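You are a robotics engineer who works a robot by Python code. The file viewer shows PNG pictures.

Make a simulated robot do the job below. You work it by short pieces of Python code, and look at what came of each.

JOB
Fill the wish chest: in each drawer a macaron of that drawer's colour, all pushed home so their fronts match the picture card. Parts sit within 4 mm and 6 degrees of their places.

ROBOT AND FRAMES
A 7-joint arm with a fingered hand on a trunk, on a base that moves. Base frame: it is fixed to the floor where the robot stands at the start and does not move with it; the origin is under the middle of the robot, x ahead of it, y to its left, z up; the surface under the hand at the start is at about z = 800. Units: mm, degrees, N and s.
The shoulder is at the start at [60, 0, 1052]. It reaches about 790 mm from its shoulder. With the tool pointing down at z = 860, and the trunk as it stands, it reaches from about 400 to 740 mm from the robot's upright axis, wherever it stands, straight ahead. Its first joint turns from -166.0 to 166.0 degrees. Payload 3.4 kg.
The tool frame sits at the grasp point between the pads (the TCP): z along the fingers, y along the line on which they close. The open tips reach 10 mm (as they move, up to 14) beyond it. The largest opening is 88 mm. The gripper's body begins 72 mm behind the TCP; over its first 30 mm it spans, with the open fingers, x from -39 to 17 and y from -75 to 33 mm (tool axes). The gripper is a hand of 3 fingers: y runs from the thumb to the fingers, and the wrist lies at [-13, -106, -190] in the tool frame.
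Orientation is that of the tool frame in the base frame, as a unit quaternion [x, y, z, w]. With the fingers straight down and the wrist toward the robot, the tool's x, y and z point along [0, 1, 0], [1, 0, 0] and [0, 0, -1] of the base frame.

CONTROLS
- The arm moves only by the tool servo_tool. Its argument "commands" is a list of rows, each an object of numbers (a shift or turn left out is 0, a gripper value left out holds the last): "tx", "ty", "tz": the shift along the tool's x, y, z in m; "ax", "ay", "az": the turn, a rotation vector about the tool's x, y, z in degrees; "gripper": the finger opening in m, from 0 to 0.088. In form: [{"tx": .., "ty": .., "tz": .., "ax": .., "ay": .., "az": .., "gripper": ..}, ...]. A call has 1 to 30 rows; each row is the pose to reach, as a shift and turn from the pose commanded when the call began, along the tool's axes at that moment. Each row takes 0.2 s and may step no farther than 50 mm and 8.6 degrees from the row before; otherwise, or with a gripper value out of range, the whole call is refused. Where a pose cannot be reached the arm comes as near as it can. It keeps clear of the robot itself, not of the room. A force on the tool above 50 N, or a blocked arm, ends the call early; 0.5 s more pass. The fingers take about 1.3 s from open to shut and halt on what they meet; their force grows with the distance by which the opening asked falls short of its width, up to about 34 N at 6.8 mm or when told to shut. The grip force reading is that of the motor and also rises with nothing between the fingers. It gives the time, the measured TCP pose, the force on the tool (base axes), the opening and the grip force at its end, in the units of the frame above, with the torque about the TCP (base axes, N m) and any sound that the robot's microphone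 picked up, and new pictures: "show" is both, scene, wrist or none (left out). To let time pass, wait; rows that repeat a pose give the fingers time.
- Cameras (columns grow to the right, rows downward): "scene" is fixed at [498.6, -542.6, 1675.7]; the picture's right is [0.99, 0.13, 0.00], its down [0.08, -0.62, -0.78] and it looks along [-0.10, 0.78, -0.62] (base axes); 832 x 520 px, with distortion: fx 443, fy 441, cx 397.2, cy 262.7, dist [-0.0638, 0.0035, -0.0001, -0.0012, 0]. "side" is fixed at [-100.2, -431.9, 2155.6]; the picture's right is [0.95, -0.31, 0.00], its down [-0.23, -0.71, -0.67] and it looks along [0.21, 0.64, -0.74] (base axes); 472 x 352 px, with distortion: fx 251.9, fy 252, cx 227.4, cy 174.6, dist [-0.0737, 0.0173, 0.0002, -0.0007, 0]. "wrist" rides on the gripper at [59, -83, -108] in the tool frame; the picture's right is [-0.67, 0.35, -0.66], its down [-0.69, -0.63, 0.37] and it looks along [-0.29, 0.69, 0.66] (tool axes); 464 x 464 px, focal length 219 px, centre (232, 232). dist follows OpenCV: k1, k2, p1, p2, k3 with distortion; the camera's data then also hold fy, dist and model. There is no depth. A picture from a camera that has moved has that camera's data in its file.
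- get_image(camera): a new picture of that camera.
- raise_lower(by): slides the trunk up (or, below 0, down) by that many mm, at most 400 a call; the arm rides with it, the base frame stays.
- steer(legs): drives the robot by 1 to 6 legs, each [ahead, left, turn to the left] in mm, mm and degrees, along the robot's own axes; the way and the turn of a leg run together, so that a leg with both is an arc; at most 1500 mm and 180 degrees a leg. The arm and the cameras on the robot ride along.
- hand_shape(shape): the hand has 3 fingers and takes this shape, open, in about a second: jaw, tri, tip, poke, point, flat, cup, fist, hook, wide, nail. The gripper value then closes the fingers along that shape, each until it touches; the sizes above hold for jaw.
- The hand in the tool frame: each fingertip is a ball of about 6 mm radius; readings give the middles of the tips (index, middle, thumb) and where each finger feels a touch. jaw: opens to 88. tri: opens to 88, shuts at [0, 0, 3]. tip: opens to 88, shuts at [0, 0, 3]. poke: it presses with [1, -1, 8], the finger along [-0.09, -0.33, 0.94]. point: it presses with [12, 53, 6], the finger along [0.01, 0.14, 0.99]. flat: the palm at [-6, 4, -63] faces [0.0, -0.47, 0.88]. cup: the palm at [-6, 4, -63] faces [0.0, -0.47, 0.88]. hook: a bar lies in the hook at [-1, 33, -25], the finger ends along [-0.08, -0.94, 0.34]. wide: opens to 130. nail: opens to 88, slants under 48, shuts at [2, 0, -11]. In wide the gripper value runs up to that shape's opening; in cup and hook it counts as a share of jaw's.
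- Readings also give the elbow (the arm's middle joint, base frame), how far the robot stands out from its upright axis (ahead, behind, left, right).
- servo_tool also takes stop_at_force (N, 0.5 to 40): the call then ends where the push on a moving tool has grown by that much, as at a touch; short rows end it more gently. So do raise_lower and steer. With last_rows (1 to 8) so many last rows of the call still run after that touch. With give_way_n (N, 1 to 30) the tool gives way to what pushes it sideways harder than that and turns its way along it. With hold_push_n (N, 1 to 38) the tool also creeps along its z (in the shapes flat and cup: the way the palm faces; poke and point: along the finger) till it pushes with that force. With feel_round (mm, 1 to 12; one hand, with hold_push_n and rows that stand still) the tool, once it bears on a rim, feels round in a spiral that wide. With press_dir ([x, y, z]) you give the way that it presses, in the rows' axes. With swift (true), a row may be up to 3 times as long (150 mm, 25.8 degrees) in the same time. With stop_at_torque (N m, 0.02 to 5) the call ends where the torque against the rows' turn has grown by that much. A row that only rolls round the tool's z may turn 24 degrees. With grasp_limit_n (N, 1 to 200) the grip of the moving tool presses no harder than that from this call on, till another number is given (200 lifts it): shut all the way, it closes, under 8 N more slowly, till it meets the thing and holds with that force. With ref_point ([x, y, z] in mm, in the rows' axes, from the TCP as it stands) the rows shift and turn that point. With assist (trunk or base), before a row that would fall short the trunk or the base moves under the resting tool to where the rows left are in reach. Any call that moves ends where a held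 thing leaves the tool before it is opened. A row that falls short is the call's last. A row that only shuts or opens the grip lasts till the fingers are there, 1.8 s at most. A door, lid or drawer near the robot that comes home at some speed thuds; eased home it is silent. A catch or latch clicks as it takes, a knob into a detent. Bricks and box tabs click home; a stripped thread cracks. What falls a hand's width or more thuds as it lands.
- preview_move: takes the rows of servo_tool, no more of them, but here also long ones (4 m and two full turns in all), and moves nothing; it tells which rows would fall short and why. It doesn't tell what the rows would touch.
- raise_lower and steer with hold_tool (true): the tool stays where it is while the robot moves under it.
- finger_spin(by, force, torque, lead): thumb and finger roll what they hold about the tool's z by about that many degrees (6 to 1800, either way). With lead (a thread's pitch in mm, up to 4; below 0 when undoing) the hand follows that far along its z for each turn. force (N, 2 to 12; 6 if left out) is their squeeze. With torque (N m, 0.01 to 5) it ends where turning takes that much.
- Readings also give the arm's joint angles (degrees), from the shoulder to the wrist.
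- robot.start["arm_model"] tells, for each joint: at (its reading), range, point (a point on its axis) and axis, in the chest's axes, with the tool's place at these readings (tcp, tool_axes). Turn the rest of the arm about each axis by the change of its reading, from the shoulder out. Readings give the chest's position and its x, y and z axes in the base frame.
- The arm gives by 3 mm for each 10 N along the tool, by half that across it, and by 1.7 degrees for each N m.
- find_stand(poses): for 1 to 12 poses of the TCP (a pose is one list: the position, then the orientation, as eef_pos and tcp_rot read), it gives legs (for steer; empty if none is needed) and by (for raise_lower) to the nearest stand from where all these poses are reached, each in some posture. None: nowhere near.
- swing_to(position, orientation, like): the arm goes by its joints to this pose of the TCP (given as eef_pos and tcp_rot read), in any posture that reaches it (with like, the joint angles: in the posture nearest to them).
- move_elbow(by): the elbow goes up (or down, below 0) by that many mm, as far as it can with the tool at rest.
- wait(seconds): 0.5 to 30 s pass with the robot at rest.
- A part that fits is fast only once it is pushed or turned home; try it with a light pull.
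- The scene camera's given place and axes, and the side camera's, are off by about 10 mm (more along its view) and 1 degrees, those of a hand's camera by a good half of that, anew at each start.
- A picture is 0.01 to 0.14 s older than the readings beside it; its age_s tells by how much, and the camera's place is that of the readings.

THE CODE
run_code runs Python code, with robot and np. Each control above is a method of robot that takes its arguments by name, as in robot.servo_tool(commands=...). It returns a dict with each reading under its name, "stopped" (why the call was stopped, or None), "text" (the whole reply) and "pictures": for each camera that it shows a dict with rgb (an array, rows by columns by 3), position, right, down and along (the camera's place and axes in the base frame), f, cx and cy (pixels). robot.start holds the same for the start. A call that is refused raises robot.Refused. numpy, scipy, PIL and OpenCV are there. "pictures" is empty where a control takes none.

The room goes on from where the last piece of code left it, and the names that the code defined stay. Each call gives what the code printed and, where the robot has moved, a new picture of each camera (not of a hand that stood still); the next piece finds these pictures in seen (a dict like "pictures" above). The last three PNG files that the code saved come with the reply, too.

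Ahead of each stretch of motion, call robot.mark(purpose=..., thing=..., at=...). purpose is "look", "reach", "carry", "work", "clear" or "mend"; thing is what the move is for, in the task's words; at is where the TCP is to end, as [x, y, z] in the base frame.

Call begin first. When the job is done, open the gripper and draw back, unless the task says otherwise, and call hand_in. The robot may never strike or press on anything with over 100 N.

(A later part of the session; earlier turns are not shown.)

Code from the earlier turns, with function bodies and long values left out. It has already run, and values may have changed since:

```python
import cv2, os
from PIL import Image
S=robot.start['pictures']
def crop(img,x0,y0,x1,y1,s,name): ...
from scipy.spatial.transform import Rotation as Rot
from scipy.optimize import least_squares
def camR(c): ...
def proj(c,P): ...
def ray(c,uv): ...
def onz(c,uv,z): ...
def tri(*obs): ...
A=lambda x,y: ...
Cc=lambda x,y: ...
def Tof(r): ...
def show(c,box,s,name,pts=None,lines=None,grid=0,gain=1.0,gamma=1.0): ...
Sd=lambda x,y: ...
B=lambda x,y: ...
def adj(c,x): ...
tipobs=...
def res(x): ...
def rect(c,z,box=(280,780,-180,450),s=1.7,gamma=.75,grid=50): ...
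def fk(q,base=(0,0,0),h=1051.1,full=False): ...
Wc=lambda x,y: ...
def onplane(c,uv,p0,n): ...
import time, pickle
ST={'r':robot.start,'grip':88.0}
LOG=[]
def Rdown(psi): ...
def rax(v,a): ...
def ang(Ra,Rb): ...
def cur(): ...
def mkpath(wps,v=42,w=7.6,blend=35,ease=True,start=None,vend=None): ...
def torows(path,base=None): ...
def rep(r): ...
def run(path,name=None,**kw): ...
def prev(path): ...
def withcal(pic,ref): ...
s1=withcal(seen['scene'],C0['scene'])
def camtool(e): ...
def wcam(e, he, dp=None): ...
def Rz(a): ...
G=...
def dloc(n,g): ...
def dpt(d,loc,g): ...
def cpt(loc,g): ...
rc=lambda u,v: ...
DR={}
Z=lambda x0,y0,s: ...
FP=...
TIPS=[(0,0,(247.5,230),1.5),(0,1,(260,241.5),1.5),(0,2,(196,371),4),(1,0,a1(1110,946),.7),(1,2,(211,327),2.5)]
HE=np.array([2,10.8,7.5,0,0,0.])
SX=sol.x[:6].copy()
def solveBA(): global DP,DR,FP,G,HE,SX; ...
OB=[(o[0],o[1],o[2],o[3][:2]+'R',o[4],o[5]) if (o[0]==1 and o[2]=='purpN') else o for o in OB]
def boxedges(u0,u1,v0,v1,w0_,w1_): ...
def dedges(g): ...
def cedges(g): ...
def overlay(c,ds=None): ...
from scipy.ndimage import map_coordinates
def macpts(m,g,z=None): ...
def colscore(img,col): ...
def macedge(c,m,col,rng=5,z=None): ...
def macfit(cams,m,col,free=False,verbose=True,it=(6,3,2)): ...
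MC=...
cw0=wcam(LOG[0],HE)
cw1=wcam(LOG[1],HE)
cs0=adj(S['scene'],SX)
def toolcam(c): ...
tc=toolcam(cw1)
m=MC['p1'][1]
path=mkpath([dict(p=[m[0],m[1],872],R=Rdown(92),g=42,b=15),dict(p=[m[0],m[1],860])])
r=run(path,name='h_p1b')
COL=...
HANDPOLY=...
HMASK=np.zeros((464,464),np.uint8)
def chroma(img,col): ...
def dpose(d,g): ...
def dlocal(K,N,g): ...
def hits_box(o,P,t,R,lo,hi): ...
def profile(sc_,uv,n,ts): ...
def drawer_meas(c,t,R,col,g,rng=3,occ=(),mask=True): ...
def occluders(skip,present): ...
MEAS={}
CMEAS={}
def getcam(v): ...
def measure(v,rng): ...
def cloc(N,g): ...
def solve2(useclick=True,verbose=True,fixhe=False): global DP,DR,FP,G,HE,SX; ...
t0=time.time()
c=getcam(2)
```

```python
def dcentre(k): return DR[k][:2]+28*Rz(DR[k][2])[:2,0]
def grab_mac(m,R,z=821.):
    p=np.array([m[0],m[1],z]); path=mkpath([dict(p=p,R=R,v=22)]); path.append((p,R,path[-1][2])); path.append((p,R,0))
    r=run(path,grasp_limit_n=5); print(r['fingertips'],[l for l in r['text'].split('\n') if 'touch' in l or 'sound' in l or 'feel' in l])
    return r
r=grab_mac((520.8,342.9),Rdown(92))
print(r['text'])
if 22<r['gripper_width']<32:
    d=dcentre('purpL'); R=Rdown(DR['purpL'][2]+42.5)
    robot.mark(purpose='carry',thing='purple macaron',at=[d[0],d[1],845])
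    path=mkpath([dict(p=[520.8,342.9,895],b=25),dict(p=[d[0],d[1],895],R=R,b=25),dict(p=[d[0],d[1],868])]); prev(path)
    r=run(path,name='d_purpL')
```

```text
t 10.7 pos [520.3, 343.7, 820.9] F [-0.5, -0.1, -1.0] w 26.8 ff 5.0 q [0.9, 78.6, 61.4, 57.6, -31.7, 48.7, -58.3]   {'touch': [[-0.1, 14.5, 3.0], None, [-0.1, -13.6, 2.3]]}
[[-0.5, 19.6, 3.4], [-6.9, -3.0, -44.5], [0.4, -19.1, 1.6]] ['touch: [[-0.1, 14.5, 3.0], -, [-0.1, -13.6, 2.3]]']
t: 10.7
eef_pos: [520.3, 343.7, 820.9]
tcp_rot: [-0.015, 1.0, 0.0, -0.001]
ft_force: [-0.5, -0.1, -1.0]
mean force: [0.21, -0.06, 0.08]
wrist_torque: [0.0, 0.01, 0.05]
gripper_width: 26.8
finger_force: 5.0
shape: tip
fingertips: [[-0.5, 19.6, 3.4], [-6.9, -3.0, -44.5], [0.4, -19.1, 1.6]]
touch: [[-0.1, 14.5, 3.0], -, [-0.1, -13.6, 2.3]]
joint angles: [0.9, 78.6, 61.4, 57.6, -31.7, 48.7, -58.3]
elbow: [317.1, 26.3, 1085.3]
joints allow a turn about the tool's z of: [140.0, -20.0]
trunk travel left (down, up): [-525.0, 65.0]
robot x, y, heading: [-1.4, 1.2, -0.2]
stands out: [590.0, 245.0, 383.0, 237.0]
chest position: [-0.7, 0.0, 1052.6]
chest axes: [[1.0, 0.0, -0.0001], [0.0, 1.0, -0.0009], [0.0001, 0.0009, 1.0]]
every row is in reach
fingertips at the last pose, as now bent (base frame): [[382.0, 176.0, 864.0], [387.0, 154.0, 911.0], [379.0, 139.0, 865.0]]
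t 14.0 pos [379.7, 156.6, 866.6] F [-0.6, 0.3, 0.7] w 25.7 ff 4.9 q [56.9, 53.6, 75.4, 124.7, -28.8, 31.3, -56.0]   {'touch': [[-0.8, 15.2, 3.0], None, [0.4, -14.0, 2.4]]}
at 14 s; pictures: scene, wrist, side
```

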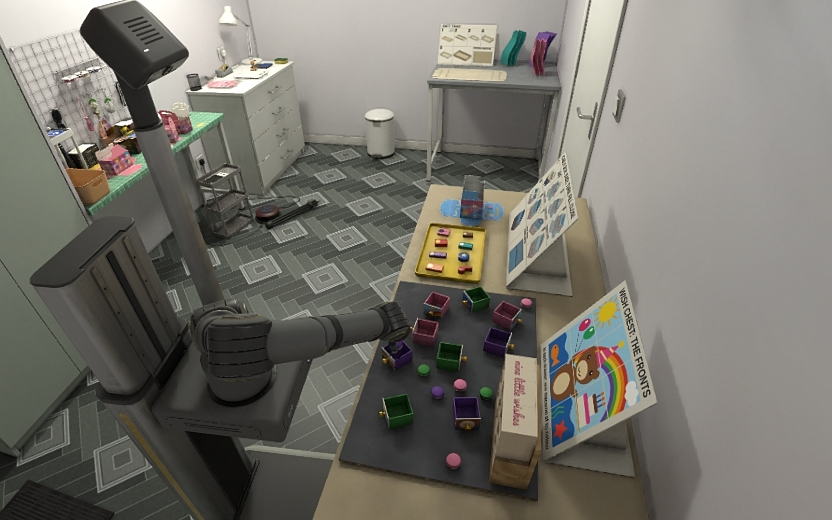

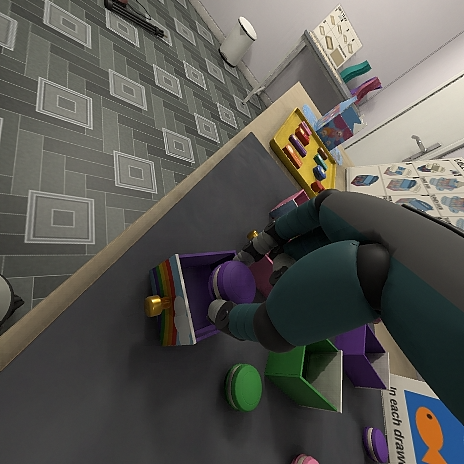

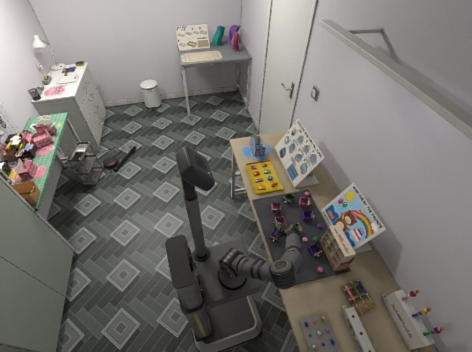

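```python
def addview(solve=True,verbose=True):
    v=len(LOG)-1; LOG[v]['present']=list(PRESENT)
    for rng in (4,2):
        measure(v,rng)
        if solve: solve2(verbose=verbose and rng==2)
    return getcam(v)
PRESENT=list(DR)
c=addview()
show(c,(120,200,360,440),5,'a.png',gamma=.55,lines=overlay(c),pts=np.concatenate([m[3] for m in MEAS[3].values()]))
print(ST['r']['fingertips'],ST['r']['elbow'])
macfit([c],MC['g1'][1],'green')
```

```text
HE [2.63, 9.06, 6.92, -0.07, 0.11, 0.17] [0.48, 0.55, 0.78, 0.08, 0.07, 0.17]
{'zm': (809.37, 0.89), 'D': (56.01, 0.15), 'Wb': (52.84, 0.14), 'Hb': (37.99, 0.22), 'Hp': (40.66, 0.19), 'cx': (608.45, 1.16), 'cy': (-40.02, 1.16), 'cpsi': (-5.88, 0.6), 'cz': (850.55, 1.13), 'py': (57.33, 0.63), 'pz': (45.08, 0.48)}
{'fish': [551.7, 364.6, 28.5], 'pinkL': [456.9, 315.8, 68.6], 'star': [415.9, 242.5, -9.6], 'purpL': [360.0, 139.2, 43.1], 'greenN': [376.4, -11.4, 20.7], 'purpN': [553.7, -19.7, 96.7], 'greenM': [536.8, 160.4, 173.8], 'purpR': [654.5, 213.6, 161.4], 'pinkR': [681.5, 306.5, 147.9]}
0 116 0.18 [0.07, -0.32, -0.14, -0.07, -0.02, -0.03]
1 131 0.07 [-0.11, 0.36, -0.11, 0.03, 0.07, 0.03]
2 68 0.09 [0.42, 0.12, 0.79, 0.04, -0.01, 0.1]
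3 48 0.08 [-0.35, -0.07, -0.04, -0.01, 0.03, -0.09]
scene 99 0.18 
[[-0.5, 19.6, 3.4], [-7.1, -1.8, -48.5], [0.4, -19.1, 1.6]] [205.9, -161.3, 1202.5]
  mac green [450.4 122.3] n [33] med 0.17
at 14 s; pictures: a.png
```

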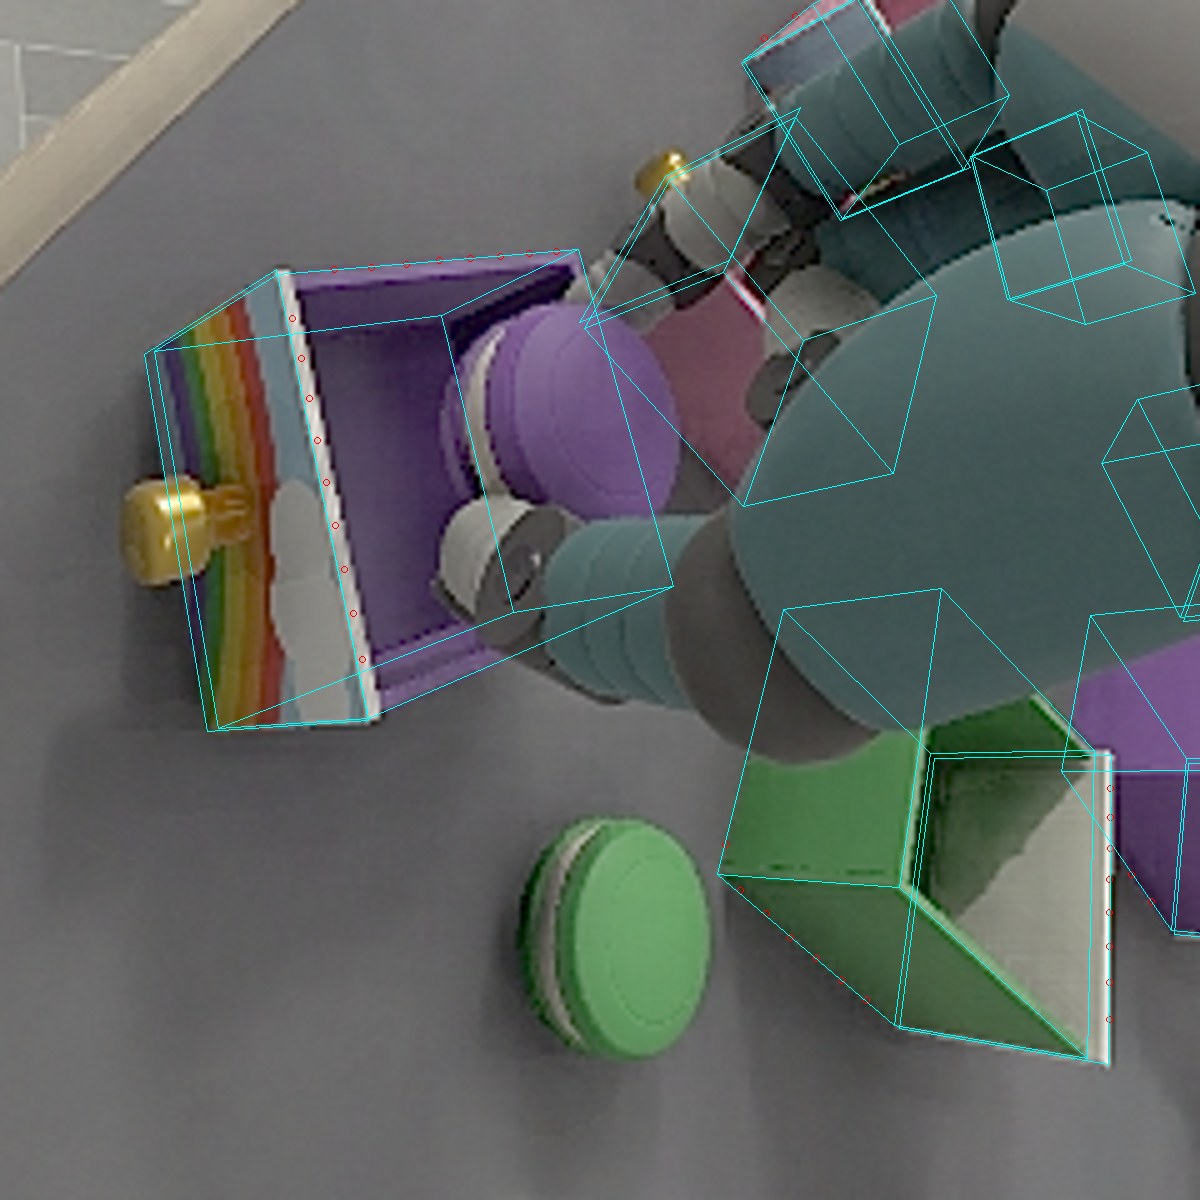

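```python
def drop_mac(k,R,z=844.):
    d=dcentre(k)+0.8*R[:2,1]; p=np.array([d[0],d[1],z])
    path=mkpath([dict(p=p,R=R,v=14)]); path.append((p,R,0)); path.append((p,R,33.)); path.append((p,R,33.))
    return run(path,stop_at_force=4)
def to_mac(key,R,zc=885,zh=860,name=None,via=(),up=None):
    col,m=MC[key]; p,R0=cur()
    robot.mark(purpose='reach',thing=col+' macaron',at=[float(m[0]),float(m[1]),821.])
    path=mkpath([dict(p=[p[0],p[1],zc],g=ST['grip'],b=18)]+list(via)+[dict(p=np.array([m[0],m[1],821])-R[:,2]*(zc-821),R=R,g=42,b=18),dict(p=np.array([m[0],m[1],821])-R[:,2]*(zh-821))])
    pr=robot.preview_move(commands=torows(path[::-1][::max(1,int(np.ceil(len(path)/30)))][::-1]))
    if 'every row is in reach' not in pr['text']: print(pr['text']); return None
    r=run(path,name='h_'+key); c=addview(solve=False); q=macfit([c],m,col)
    if q is not None: MC[key]=(col,q)
    return c
r=drop_mac('purpL',Rdown(DR['purpL'][2]+42.5))
if not r['stopped']:
    MC['g1']=('green',np.array([450.4,122.3]))
    c=to_mac('g1',Rdown(75),zc=880)
    show(c,(0,100,464,464),2.8,'a.png',gamma=.6,lines=overlay(c))
```

```text
t 16.2 pos [380.4, 159.1, 845.6] F [0.5, 0.4, 0.1] w 31.1 ff 0.1 q [54.0, 55.2, 71.1, 124.4, -30.6, 28.4, -56.4]   {'touch': [None, None, [-1.1, -30.0, -1.8]]}
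t 17.9 pos [449.7, 122.9, 861.9] F [0.4, 0.4, -0.6] w 41.4 ff 0.1 q [54.2, 55.9, 69.8, 113.2, -29.5, 32.1, -53.1]   {}
  mac green [449.  121.9] n [28] med 0.09
at 18 s; pictures: scene, wrist, side, a.png
```

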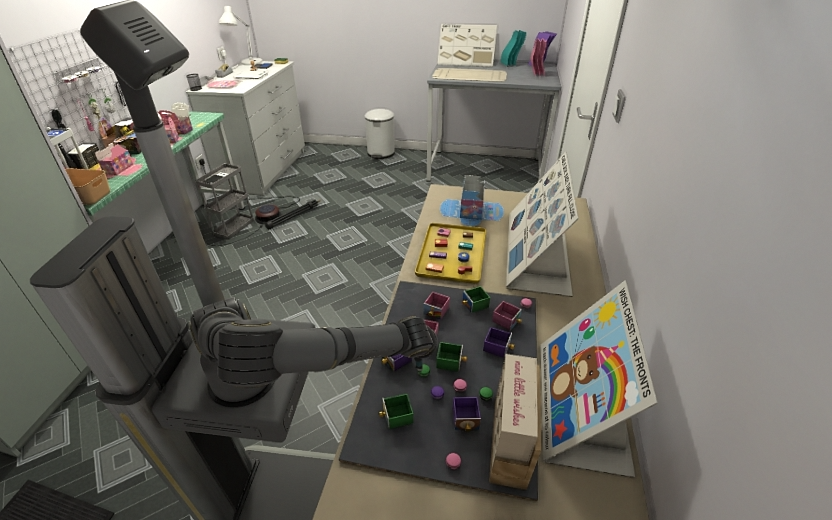

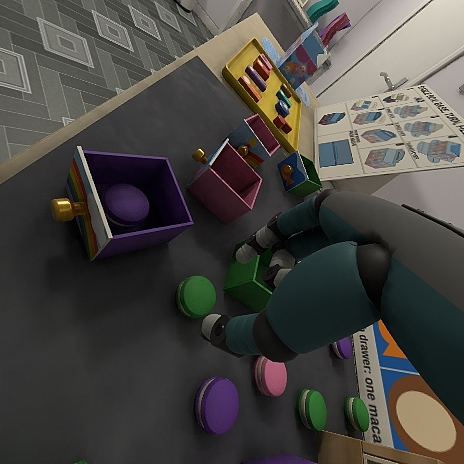

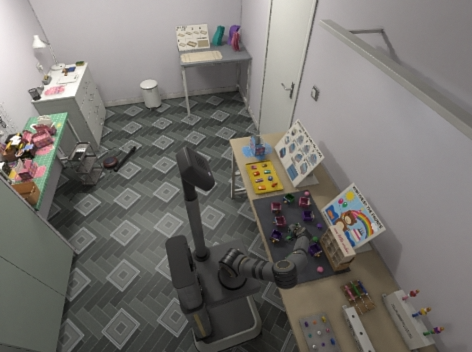

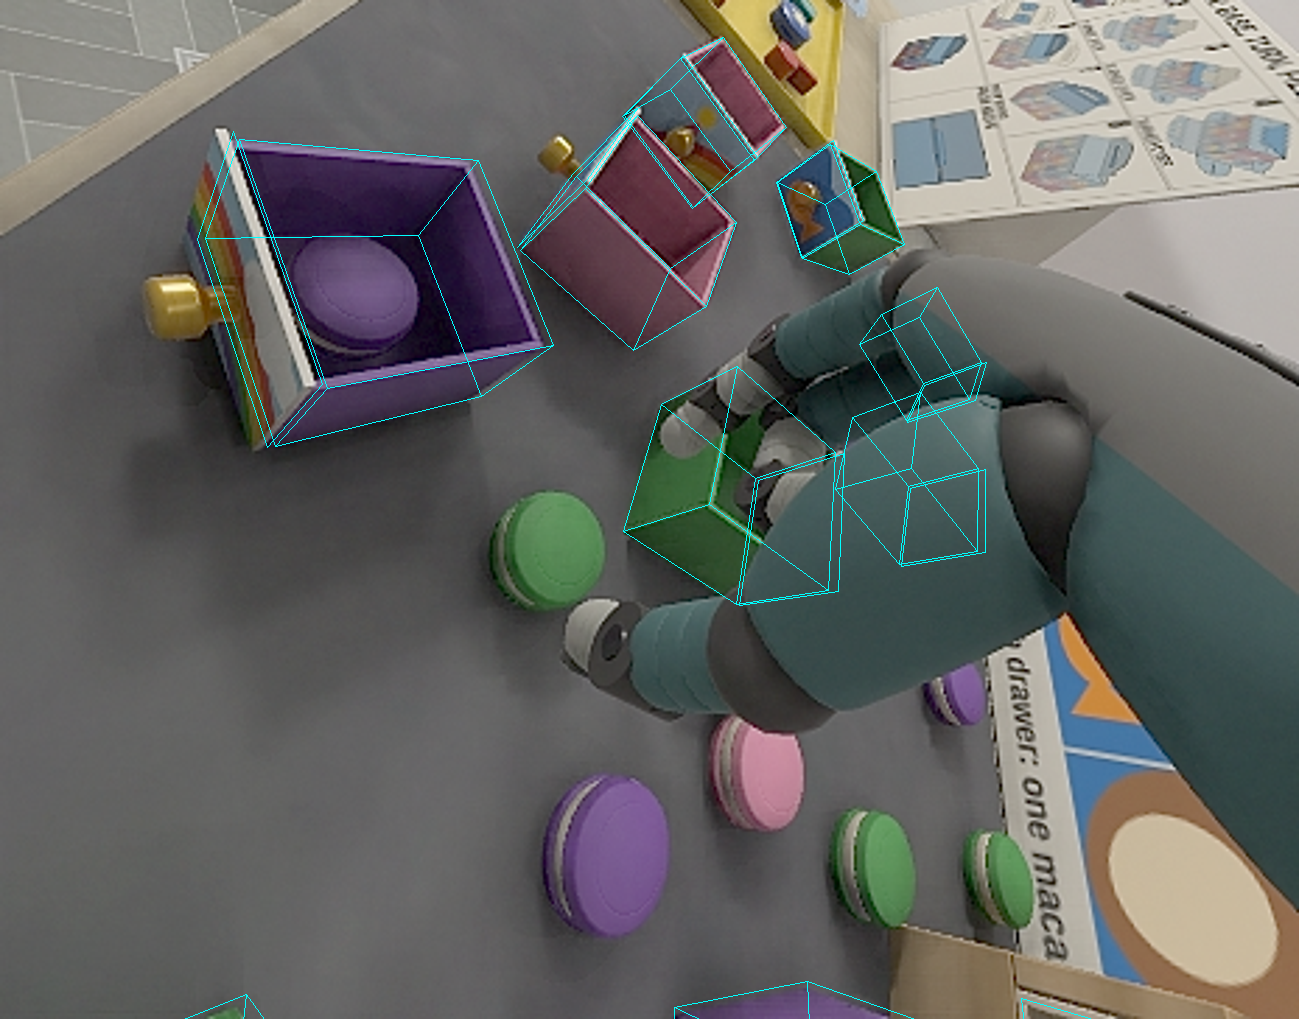

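```python
def renew(k,upto):
    old=k+'#%d'%upto; DR[old]=DR[k].copy(); COL[old]=COL[k]
    for v in MEAS:
        if (v=='scene' or v<upto) and k in MEAS[v]: MEAS[v][old]=MEAS[v].pop(k)
    for e in LOG[:upto]: e['present']=[old if z==k else z for z in e['present']]
def fitdrawer(k,vs,rngs=(8,5,3,2)):
    d=DR[k].copy()
    for rng in rngs:
        ms=[]
        for v in vs:
            c=getcam(v); m=drawer_meas(c,*dpose(d,G),COL[k],G,rng,occluders(k,LOG[v]['present']))
            if m: ms.append((c,[np.array(z) for z in zip(*m)]))
        if not ms: print('  drawer not seen',k); return
        d0=d.copy()
        def res(x):
            t,R=dpose(x,G); return np.concatenate([((proj(c,t+dlocal(K,N,G)@R.T)-q)*n).sum(1) for c,(K,N,n,q) in ms]+[(x-d0)/20])
        s=least_squares(res,d,loss='soft_l1',f_scale=.5); d=s.x
    print('  ',k,DR[k].round(1),'->',d.round(1),'n',len(s.fun)-3,'med',np.median(abs(s.fun)).round(2)); DR[k]=d
renew('purpL',4); fitdrawer('purpL',[4]); measure(4,2); solve2(verbose=False)
for k in ['p2','k1','g2','g3','p3']:
    q=macfit([getcam(4)],MC[k][1],MC[k][0]); MC[k]=(MC[k][0],q)
q=macfit([getcam(4)],MC['g1'][1],'green'); MC['g1']=('green',q)
def drop_mac(k,R,z=846.):
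    d=dcentre(k)+2.5*R[:2,1]; p=np.array([d[0],d[1],z])
    path=mkpath([dict(p=p,R=R,v=14)]); path.append((p,R,0)); path.append((p,R,32.)); path.append((p,R,32.))
    return run(path,stop_at_force=4)
def carry_mac(key,k,R,zc=892,via=(),zh=868):
    p,R0=cur(); d=dcentre(k)+2.5*R[:2,1]
    robot.mark(purpose='carry',thing=MC[key][0]+' macaron',at=[float(d[0]),float(d[1]),846.])
    path=mkpath([dict(p=p-R0[:,2]*(zc-p[2]),b=25)]+list(via)+[dict(p=[d[0],d[1],zc],R=R,b=22),dict(p=[d[0],d[1],zh])])
    pr=robot.preview_move(commands=torows(path[::-1][::max(1,int(np.ceil(len(path)/30)))][::-1]))
    if 'every row is in reach' not in pr['text']: print(pr['text']); return None
    r=run(path,name='d_'+k); c=addview(solve=False); fitdrawer(k,[len(LOG)-1],(6,3,2)); measure(len(LOG)-1,2); return c
r=grab_mac(MC['g1'][1],Rdown(75))
if 22<r['gripper_width']<32:
    c=carry_mac('g1','greenN',Rdown(DR['greenN'][2]+42.5))
    show(c,(0,100,464,464),2.8,'a.png',gamma=.6,lines=overlay(c,PRESENT))
```

```text
purpL [360.  139.2  43.1] -> [357.8 137.4  43.1] n 35 med 0.11
  mac purple [485.9  61.1] n [14] med 0.19
  mac pink [538.3  86.2] n [18] med 0.12
  mac green [597.7  69.3] n [32] med 0.16
  mac green [685.6  73.9] n [32] med 0.21
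  mac purple [667.6 139.3] n [21] med 0.16
  mac green [449.3 122. ] n [28] med 0.12
t 20.3 pos [450.7, 119.9, 818.8] F [0.9, 0.2, 2.7] w 25.1 ff 5.1 q [50.8, 60.2, 63.6, 112.4, -32.4, 27.5, -54.7]   {'touch': [[0.0, 16.9, 5.3], None, [0.0, -14.0, 1.4]]}
[[0.1, 19.0, 3.1], [-7.0, -3.1, -42.3], [0.5, -18.9, 2.0]] ['touch: [[0.0, 16.9, 5.3], -, [0.0, -14.0, 1.4]]']
t 22.4 pos [401.9, 2.1, 869.5] F [0.4, -0.6, -0.2] w 23.7 ff 5.0 q [84.6, 52.7, 76.4, 126.2, -26.4, 33.4, -60.6]   {'touch': [[0.0, 15.5, 3.1], None, [0.0, -15.2, 2.7]]}
   greenN [376.1 -11.9  20.7] -> [374.9 -11.2  20.4] n 18 med 0.03
at 22 s; pictures: scene, wrist, side, a.png
```

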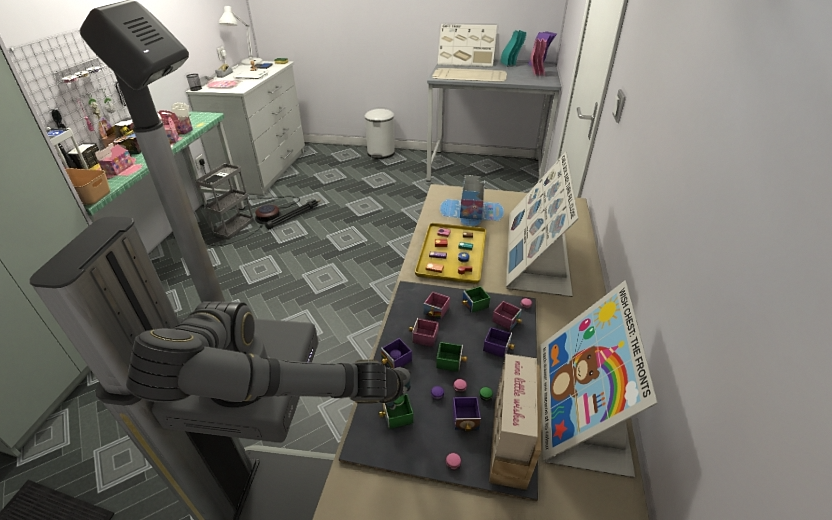

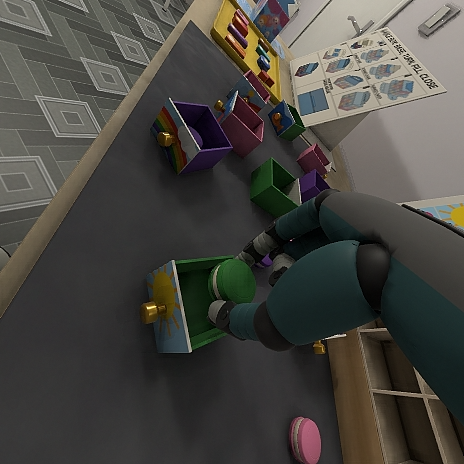

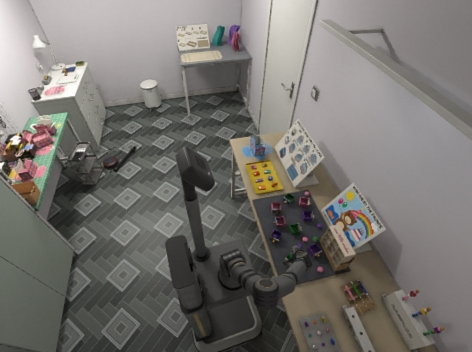

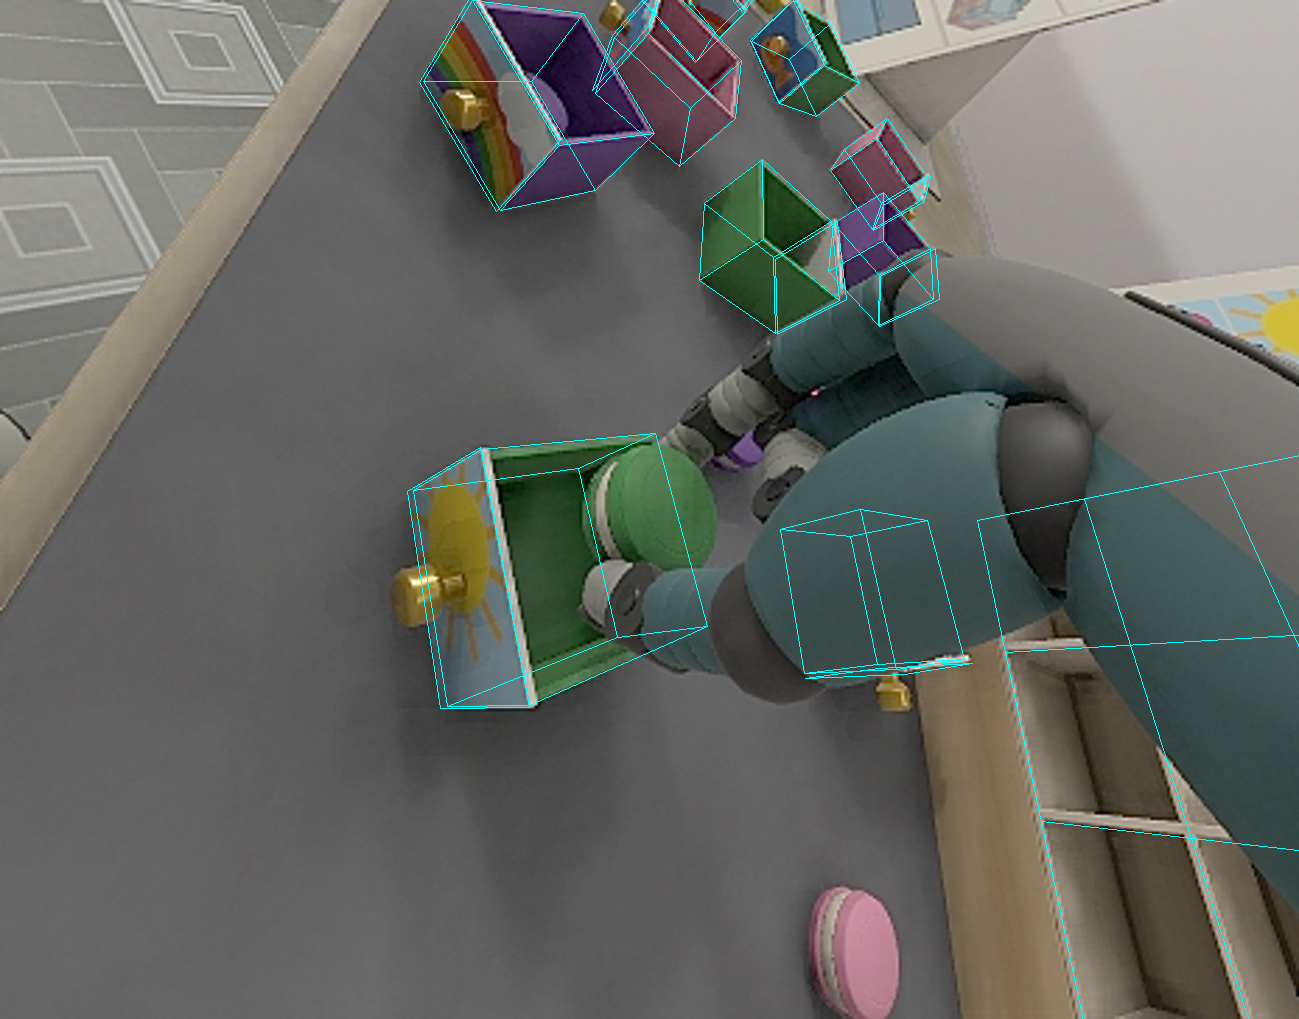

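```python
g_=robot.get_image(camera='wrist'); print(g_['text']); print(g_.keys())
e=dict(pic=g_['pictures']['wrist']); c_=wcam(e,HE); print(c_['tp'], wcam(LOG[-1],HE)['tp'], wcam(dict(pic=seen['wrist']),HE)['tp'], ST['r']['eef_pos'])
for e in LOG: print(e['name'],wcam(e,HE)['tp']-e['p'],round(ang(wcam(e,HE)['tR'],e['R']),2))
```

```text
taken
dict_keys(['stopped', 'text', 'taken', 'pictures'])
[401.4   2.9 866.7] [401.4   2.9 866.7] [401.4   2.9 866.7] [401.9, 2.1, 869.5]
start [0. 0. 0.] 0.0
h_p1 [ 0.  -0.3 -0.7] 0.08
h_p1b [-2.5  1.8 -0.9] 0.13
d_purpL [-0.1  1.  -0.5] 0.07
h_g1 [-1.  -0.5 -0.7] 0.08
d_greenN [-0.5  0.8 -2.8] 0.14
at 22 s; pictures: none, as the robot has not moved
```

```python
import inspect
SIGP,SIGR=2.0,0.15
src=open(__file__).read() if '__file__' in globals() and False else None
def solve2(verbose=True,nfev=15):
    global HE,SX,G,DR,FP,DP
    gk=['zm','D','Wb','Hb','Hp','cx','cy','cpsi','cz','py','pz','bias']; dk=list(DR); fk_=list(FP); vs=sorted({v for v in list(MEAS)+list(CMEAS) if v!='scene'})
    x0=np.r_[HE,SX,[G[k] for k in gk],np.concatenate([DR[k] for k in dk]),np.concatenate([FP[k] for k in fk_]),np.concatenate([DP.get(v,np.zeros(6)) for v in vs])]
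    OBu=[o for o in OB if o[1]!='d' and not(o[1]=='c' and CMEAS)]; D0=np.concatenate([DR[k] for k in dk]); nb=len(x0)-6*len(vs)
    def un(x):
        i=12; g=dict(G); g.update(zip(gk,x[i:i+len(gk)])); i+=len(gk); d=dict(zip(dk,x[i:i+3*len(dk)].reshape(-1,3))); i+=3*len(dk); f=dict(zip(fk_,x[i:i+3*len(fk_)].reshape(-1,3))); i+=3*len(fk_)
        return x[:6],x[6:12],g,d,f,dict(zip(vs,x[i:].reshape(-1,6)))
    info={}
    def vres(v,he,sx,g,d,f,dp):
        c=adj(S['scene'],sx) if v=='scene' else wcam(LOG[v],he,dp[v]); r=[]; Ps=[];ns=[];qs=[];bs=[]
        for k,(K,N,n,q) in MEAS.get(v,{}).items():
            t,R=dpose(d[k],g); Ps.append(t+dlocal(K,N,g)@R.T); ns.append(n); qs.append(q); bs.append((K!='P')*g['bias'])
        if v in CMEAS:
            N,n,q=CMEAS[v]; Ps.append(cpt(cloc(N,g),g)); ns.append(n); qs.append(q); bs.append(np.zeros(len(N)))
        if Ps:
            e=((proj(c,np.concatenate(Ps))-np.concatenate(qs))*np.concatenate(ns)).sum(1)+np.concatenate(bs); info[v]=e; r.append(e/.45)
        oo=[o for o in OBu if o[0]==v]
        if oo:
            P=np.array([cpt((0,(1.5-s[0])*g['py'],s[1]*g['pz']),g) if k=='c' else f[n] for _,k,n,s,uv,sg in oo])
            r.append(((proj(c,P)-np.array([o[4] for o in oo]))/np.array([o[5]*1.5 for o in oo])[:,None]).ravel())
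        for vv,i,uv,sg in TIPS:
            if vv==v: r.append((proj(c,c['tp']+c['tR']@np.array(LOG[v]['r']['fingertips'][i]))[0]-uv)/sg)
        if v=='scene':
            for k,Q,uv in tipobs[:2]: r.append((proj(c,Q)[0]-uv)/1.)
            r+=[he/np.array([7,7,7,.7,.7,.7]),sx/np.array([10,10,10,1,1,1]),[(f['matc'][2]-g['zm'])/.5],(np.concatenate([d[k] for k in dk])-D0)/30]
        else: r.append((dp[v]-LOG[v].get('dp0',0))/np.array([SIGP]*3+[SIGR]*3))
        return np.concatenate(r)
    V=vs+['scene']
    def res(x):
        u=un(x); return np.concatenate([vres(v,*u) for v in V])
    sizes=[len(vres(v,*un(x0))) for v in V]; off=np.r_[0,np.cumsum(sizes)]
    def jac(x):
        r0=res(x); J=np.zeros((len(r0),len(x))); h=1e-4
        for i in range(nb):
            y=x.copy(); y[i]+=h; j=i-12-len(gk)
            if 0<=j<3*len(dk):
                u=un(y)
                for a,v in enumerate(V):
                    if v=='scene' or dk[j//3] in MEAS.get(v,{}): J[off[a]:off[a+1],i]=(vres(v,*u)-r0[off[a]:off[a+1]])/h
            elif 6<=i<12: J[off[-2]:,i]=(vres('scene',*un(y))-r0[off[-2]:])/h
            else: J[:,i]=(res(y)-r0)/h
        for i in range(6):
            y=x.copy(); y[nb+i::6]+=h; dd=(res(y)-r0)/h
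            for a in range(len(vs)): J[off[a]:off[a+1],nb+6*a+i]=dd[off[a]:off[a+1]]
        return J
    s=least_squares(res,x0,jac=jac,loss='soft_l1',x_scale='jac',max_nfev=nfev,ftol=1e-5); HE,SX,G,DR,FP,DP=un(s.x); res(s.x)
    if verbose:
        sd=np.sqrt(np.diag(np.linalg.pinv(s.jac.T@s.jac)))
        print('HE',HE.round(2).tolist(),sd[:6].round(2).tolist()); print({k:(round(float(G[k]),2),round(float(sd[12+i]),2)) for i,k in enumerate(gk)})
        print({k:DR[k].round(1).tolist() for k in DR if '#' not in k})
        if verbose>1:
          for v in vs:
            c=wcam(LOG[v],HE); print(v,len(info.get(v,[])),np.median(abs(info.get(v,np.zeros(1)))).round(2),'dp',DP[v].round(2).tolist(),'eef-cam',(LOG[v]['p']-c['tp']).round(1),np.degrees(Rot.from_matrix(LOG[v]['R']@c['tR'].T).as_rotvec()).round(2).tolist())
G['bias']=0.1
t0=time.time(); solve2(2); print(time.time()-t0)
```

```text
HE [2.55, 9.22, 7.23, -0.07, 0.05, 0.14] [0.9, 1.07, 1.12, 0.09, 0.08, 0.3]
{'zm': (809.72, 1.58), 'D': (55.61, 0.25), 'Wb': (52.23, 0.25), 'Hb': (37.42, 0.24), 'Hp': (40.06, 0.24), 'cx': (608.47, 1.97), 'cy': (-39.55, 1.87), 'cpsi': (-5.77, 0.64), 'cz': (851.06, 1.63), 'py': (57.41, 0.66), 'pz': (44.95, 0.5), 'bias': (0.33, 0.05)}
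{'fish': [551.2, 364.8, 28.5], 'pinkL': [456.8, 315.9, 68.7], 'star': [416.1, 242.9, -9.5], 'purpL': [358.7, 138.3, 43.2], 'greenN': [376.1, -11.3, 20.6], 'purpN': [553.9, -19.6, 96.5], 'greenM': [536.6, 160.9, 173.9], 'purpR': [654.3, 214.1, 161.7], 'pinkR': [680.9, 307.0, 147.9]}
0 116 0.16 dp [-0.13, -0.06, 0.18, 0.0, -0.01, -0.02] eef-cam [0. 0. 0.] [-0.0, 0.0, -0.0]
1 131 0.06 dp [-0.56, 0.79, -0.08, -0.04, -0.01, 0.06] eef-cam [-0.   0.3  0.7] [-0.01, 0.02, 0.08]
2 68 0.08 dp [0.09, 0.18, 0.7, 0.08, -0.03, 0.13] eef-cam [ 2.5 -1.8  0.9] [0.09, -0.05, 0.08]
3 48 0.08 dp [-0.66, 0.15, 0.18, -0.01, 0.05, -0.11] eef-cam [ 0.1 -1.   0.5] [-0.05, -0.01, -0.04]
4 100 0.09 dp [0.57, 0.94, 0.08, -0.09, -0.01, -0.03] eef-cam [1.  0.5 0.7] [-0.07, 0.02, 0.04]
5 102 0.12 dp [0.71, -0.49, 0.62, 0.04, 0.04, -0.02] eef-cam [ 0.5 -0.8  2.8] [-0.1, 0.01, 0.1]
5.177197694778442
at 22 s; pictures: none, as the robot has not moved
```

```python
SIGP,SIGR=0.7,0.08
solve2(False)
def campose(pic):
    c=wcam(dict(pic=pic),HE); return c['tp'],c['tR']
ST['pose']=campose(seen['wrist'])
def cur(): return ST['pose'][0].copy(),ST['pose'][1].copy()
def run(path,name=None,sync=True,**kw):
    base=cur()
    for i in range(0,len(path),30):
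        ch=path[i:i+30]
        r=robot.servo_tool(commands=torows(ch,base),**kw)
        ST['r']=r; ST['grip']=ch[-1][2]; base=ch[-1][:2]
        if r['stopped']: break
    rep(r); ST['pose']=base
    for l in r['text'].split('\n'):
        if any(z in l for z in ('sound','heard','short','thud','click')): print('  >>',l)
    if name or r['stopped']:
        pic=robot.get_image(camera='wrist')['pictures']['wrist']; p,R=campose(pic)
        print('  settled-aim',(p-base[0]).round(1),np.degrees(Rot.from_matrix(R@base[1].T).as_rotvec()).round(2).tolist())
        if sync or r['stopped']: ST['pose']=(p,R)
        if name: LOG.append({'name':name,'pic':pic,'p':np.array(r['eef_pos']),'R':Tof(r)[1],'r':r,'present':list(PRESENT)})
    return r
print(macfit([getcam(5)],MC['k2'][1],'pink'))
MC['k2']=('pink',macfit([getcam(5)],MC['k2'][1],'pink'))
r=drop_mac('greenN',Rdown(DR['greenN'][2]+42.5)); renew('greenN',len(LOG))
if not r['stopped']:
    c=to_mac('k2',Rdown(30),zc=882)
    show(c,(0,100,464,464),2.8,'a.png',gamma=.6,lines=overlay(c,PRESENT))
```

```text
mac pink [527.9 -99.3] n [17] med 0.09
[527.9 -99.3]
  mac pink [527.9 -99.3] n [17] med 0.09
t 25.1 pos [404.1, -0.5, 846.7] F [0.1, 0.4, 0.0] w 30.2 ff 0.0 q [82.3, 54.3, 72.3, 125.9, -28.3, 30.4, -61.4]   {}
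t 27.3 pos [533.1, -99.7, 862.6] F [0.8, -0.5, -0.6] w 40.2 ff 0.0 q [67.3, 52.4, 58.1, 100.3, -25.4, 25.7, -40.0]   {}
  settled-aim [ 3.5 -0.5  0.7] [-0.26, 0.1, -0.02]
  mac pink [525.3 -97.5] n [19] med 0.13
at 27 s; pictures: scene, wrist, side, a.png
```

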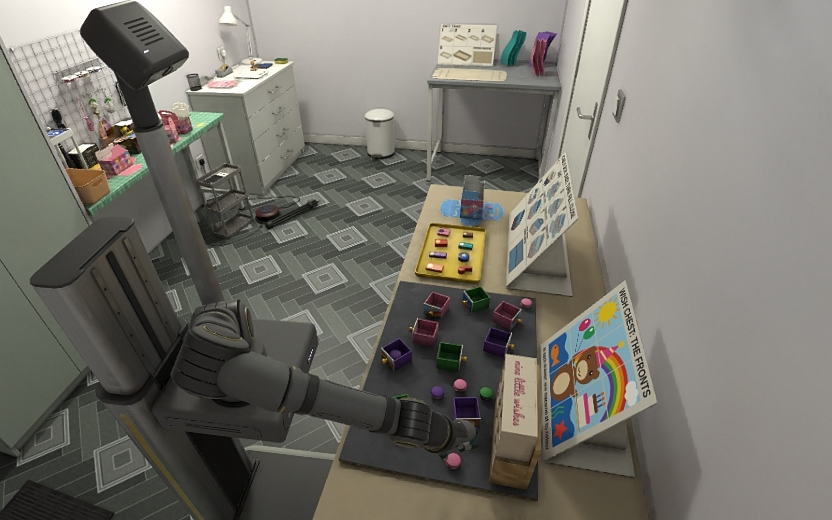

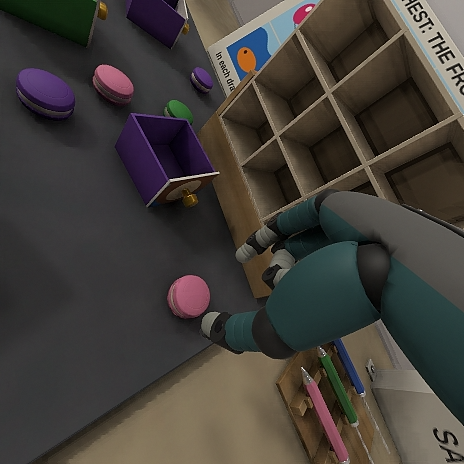

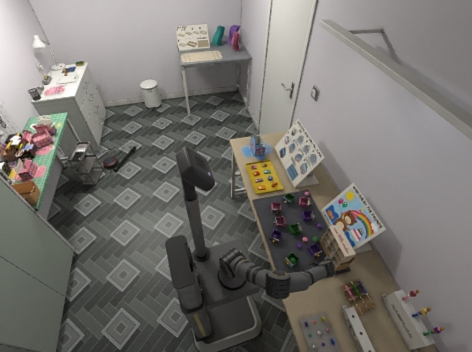

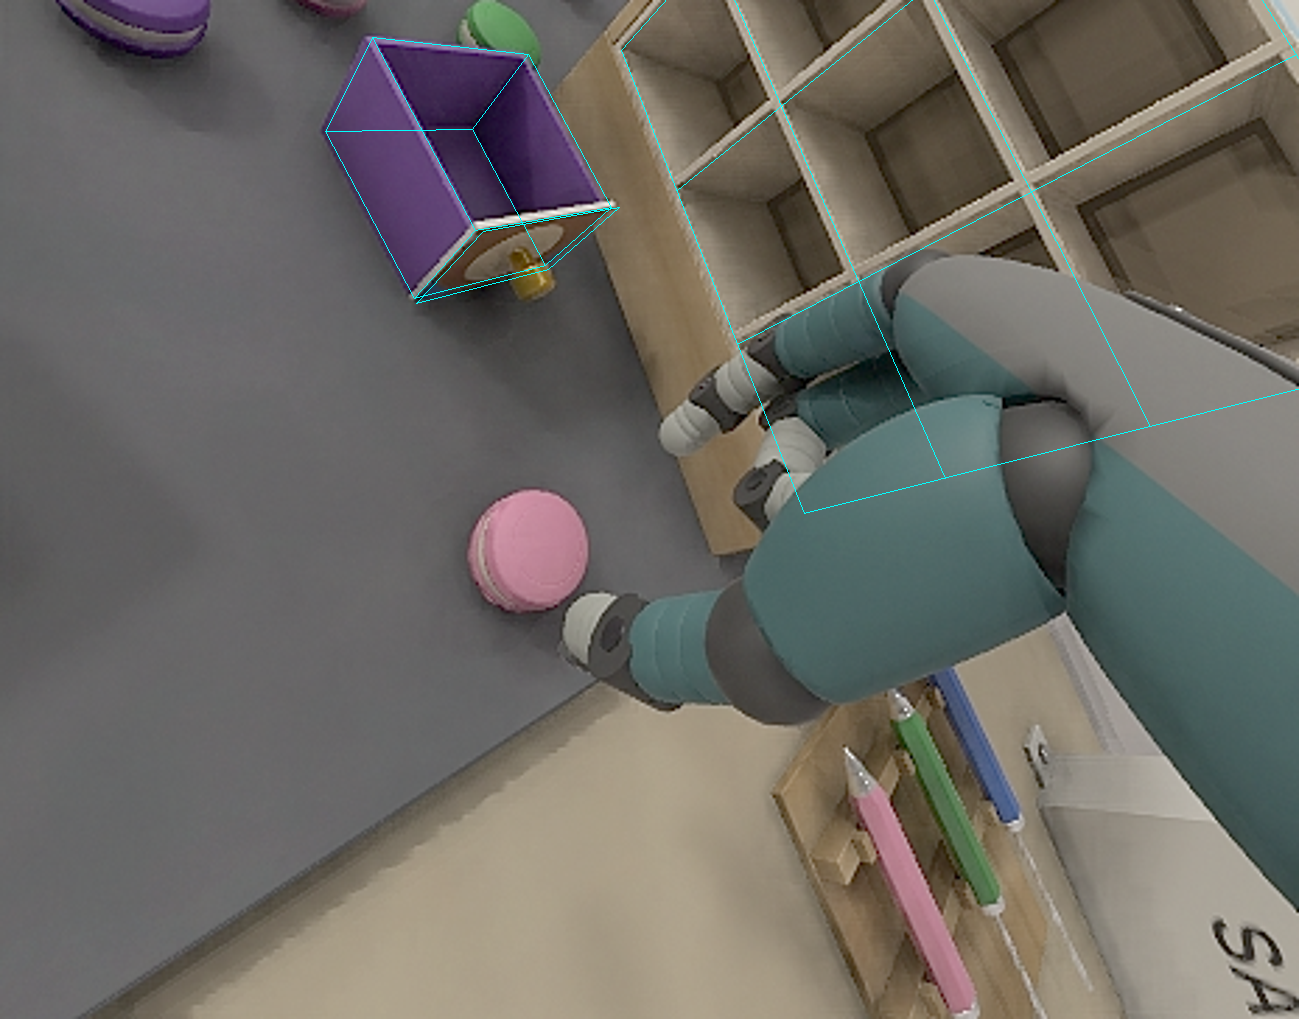

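```python
c=getcam(6)
show(c,(195,0,464,250),5,'a.png',gamma=.8,grid=10)
def rectface(c,u=0.,s=6,box=(-105,105,-45,145),gamma=.8):
    vs_=np.arange(box[1],box[0],-1/s); ws=np.arange(box[3],box[2],-1/s); W_,V_=np.meshgrid(ws,vs_,indexing='ij')
    P=cpt(np.stack([np.full(V_.size,u),V_.ravel(),W_.ravel()],1),G); uv=proj(c,P).astype(np.float32); uv[((P-c['position'])@c['along'])<1]=-10
    o=cv2.remap(c['rgb'],uv[:,0].reshape(V_.shape),uv[:,1].reshape(V_.shape),cv2.INTER_CUBIC)
    return Image.fromarray(((o/255.)**gamma*255).astype(np.uint8))
rectface(c).save('b.png')
```

```text
at 27 s; pictures: a.png, b.png
```

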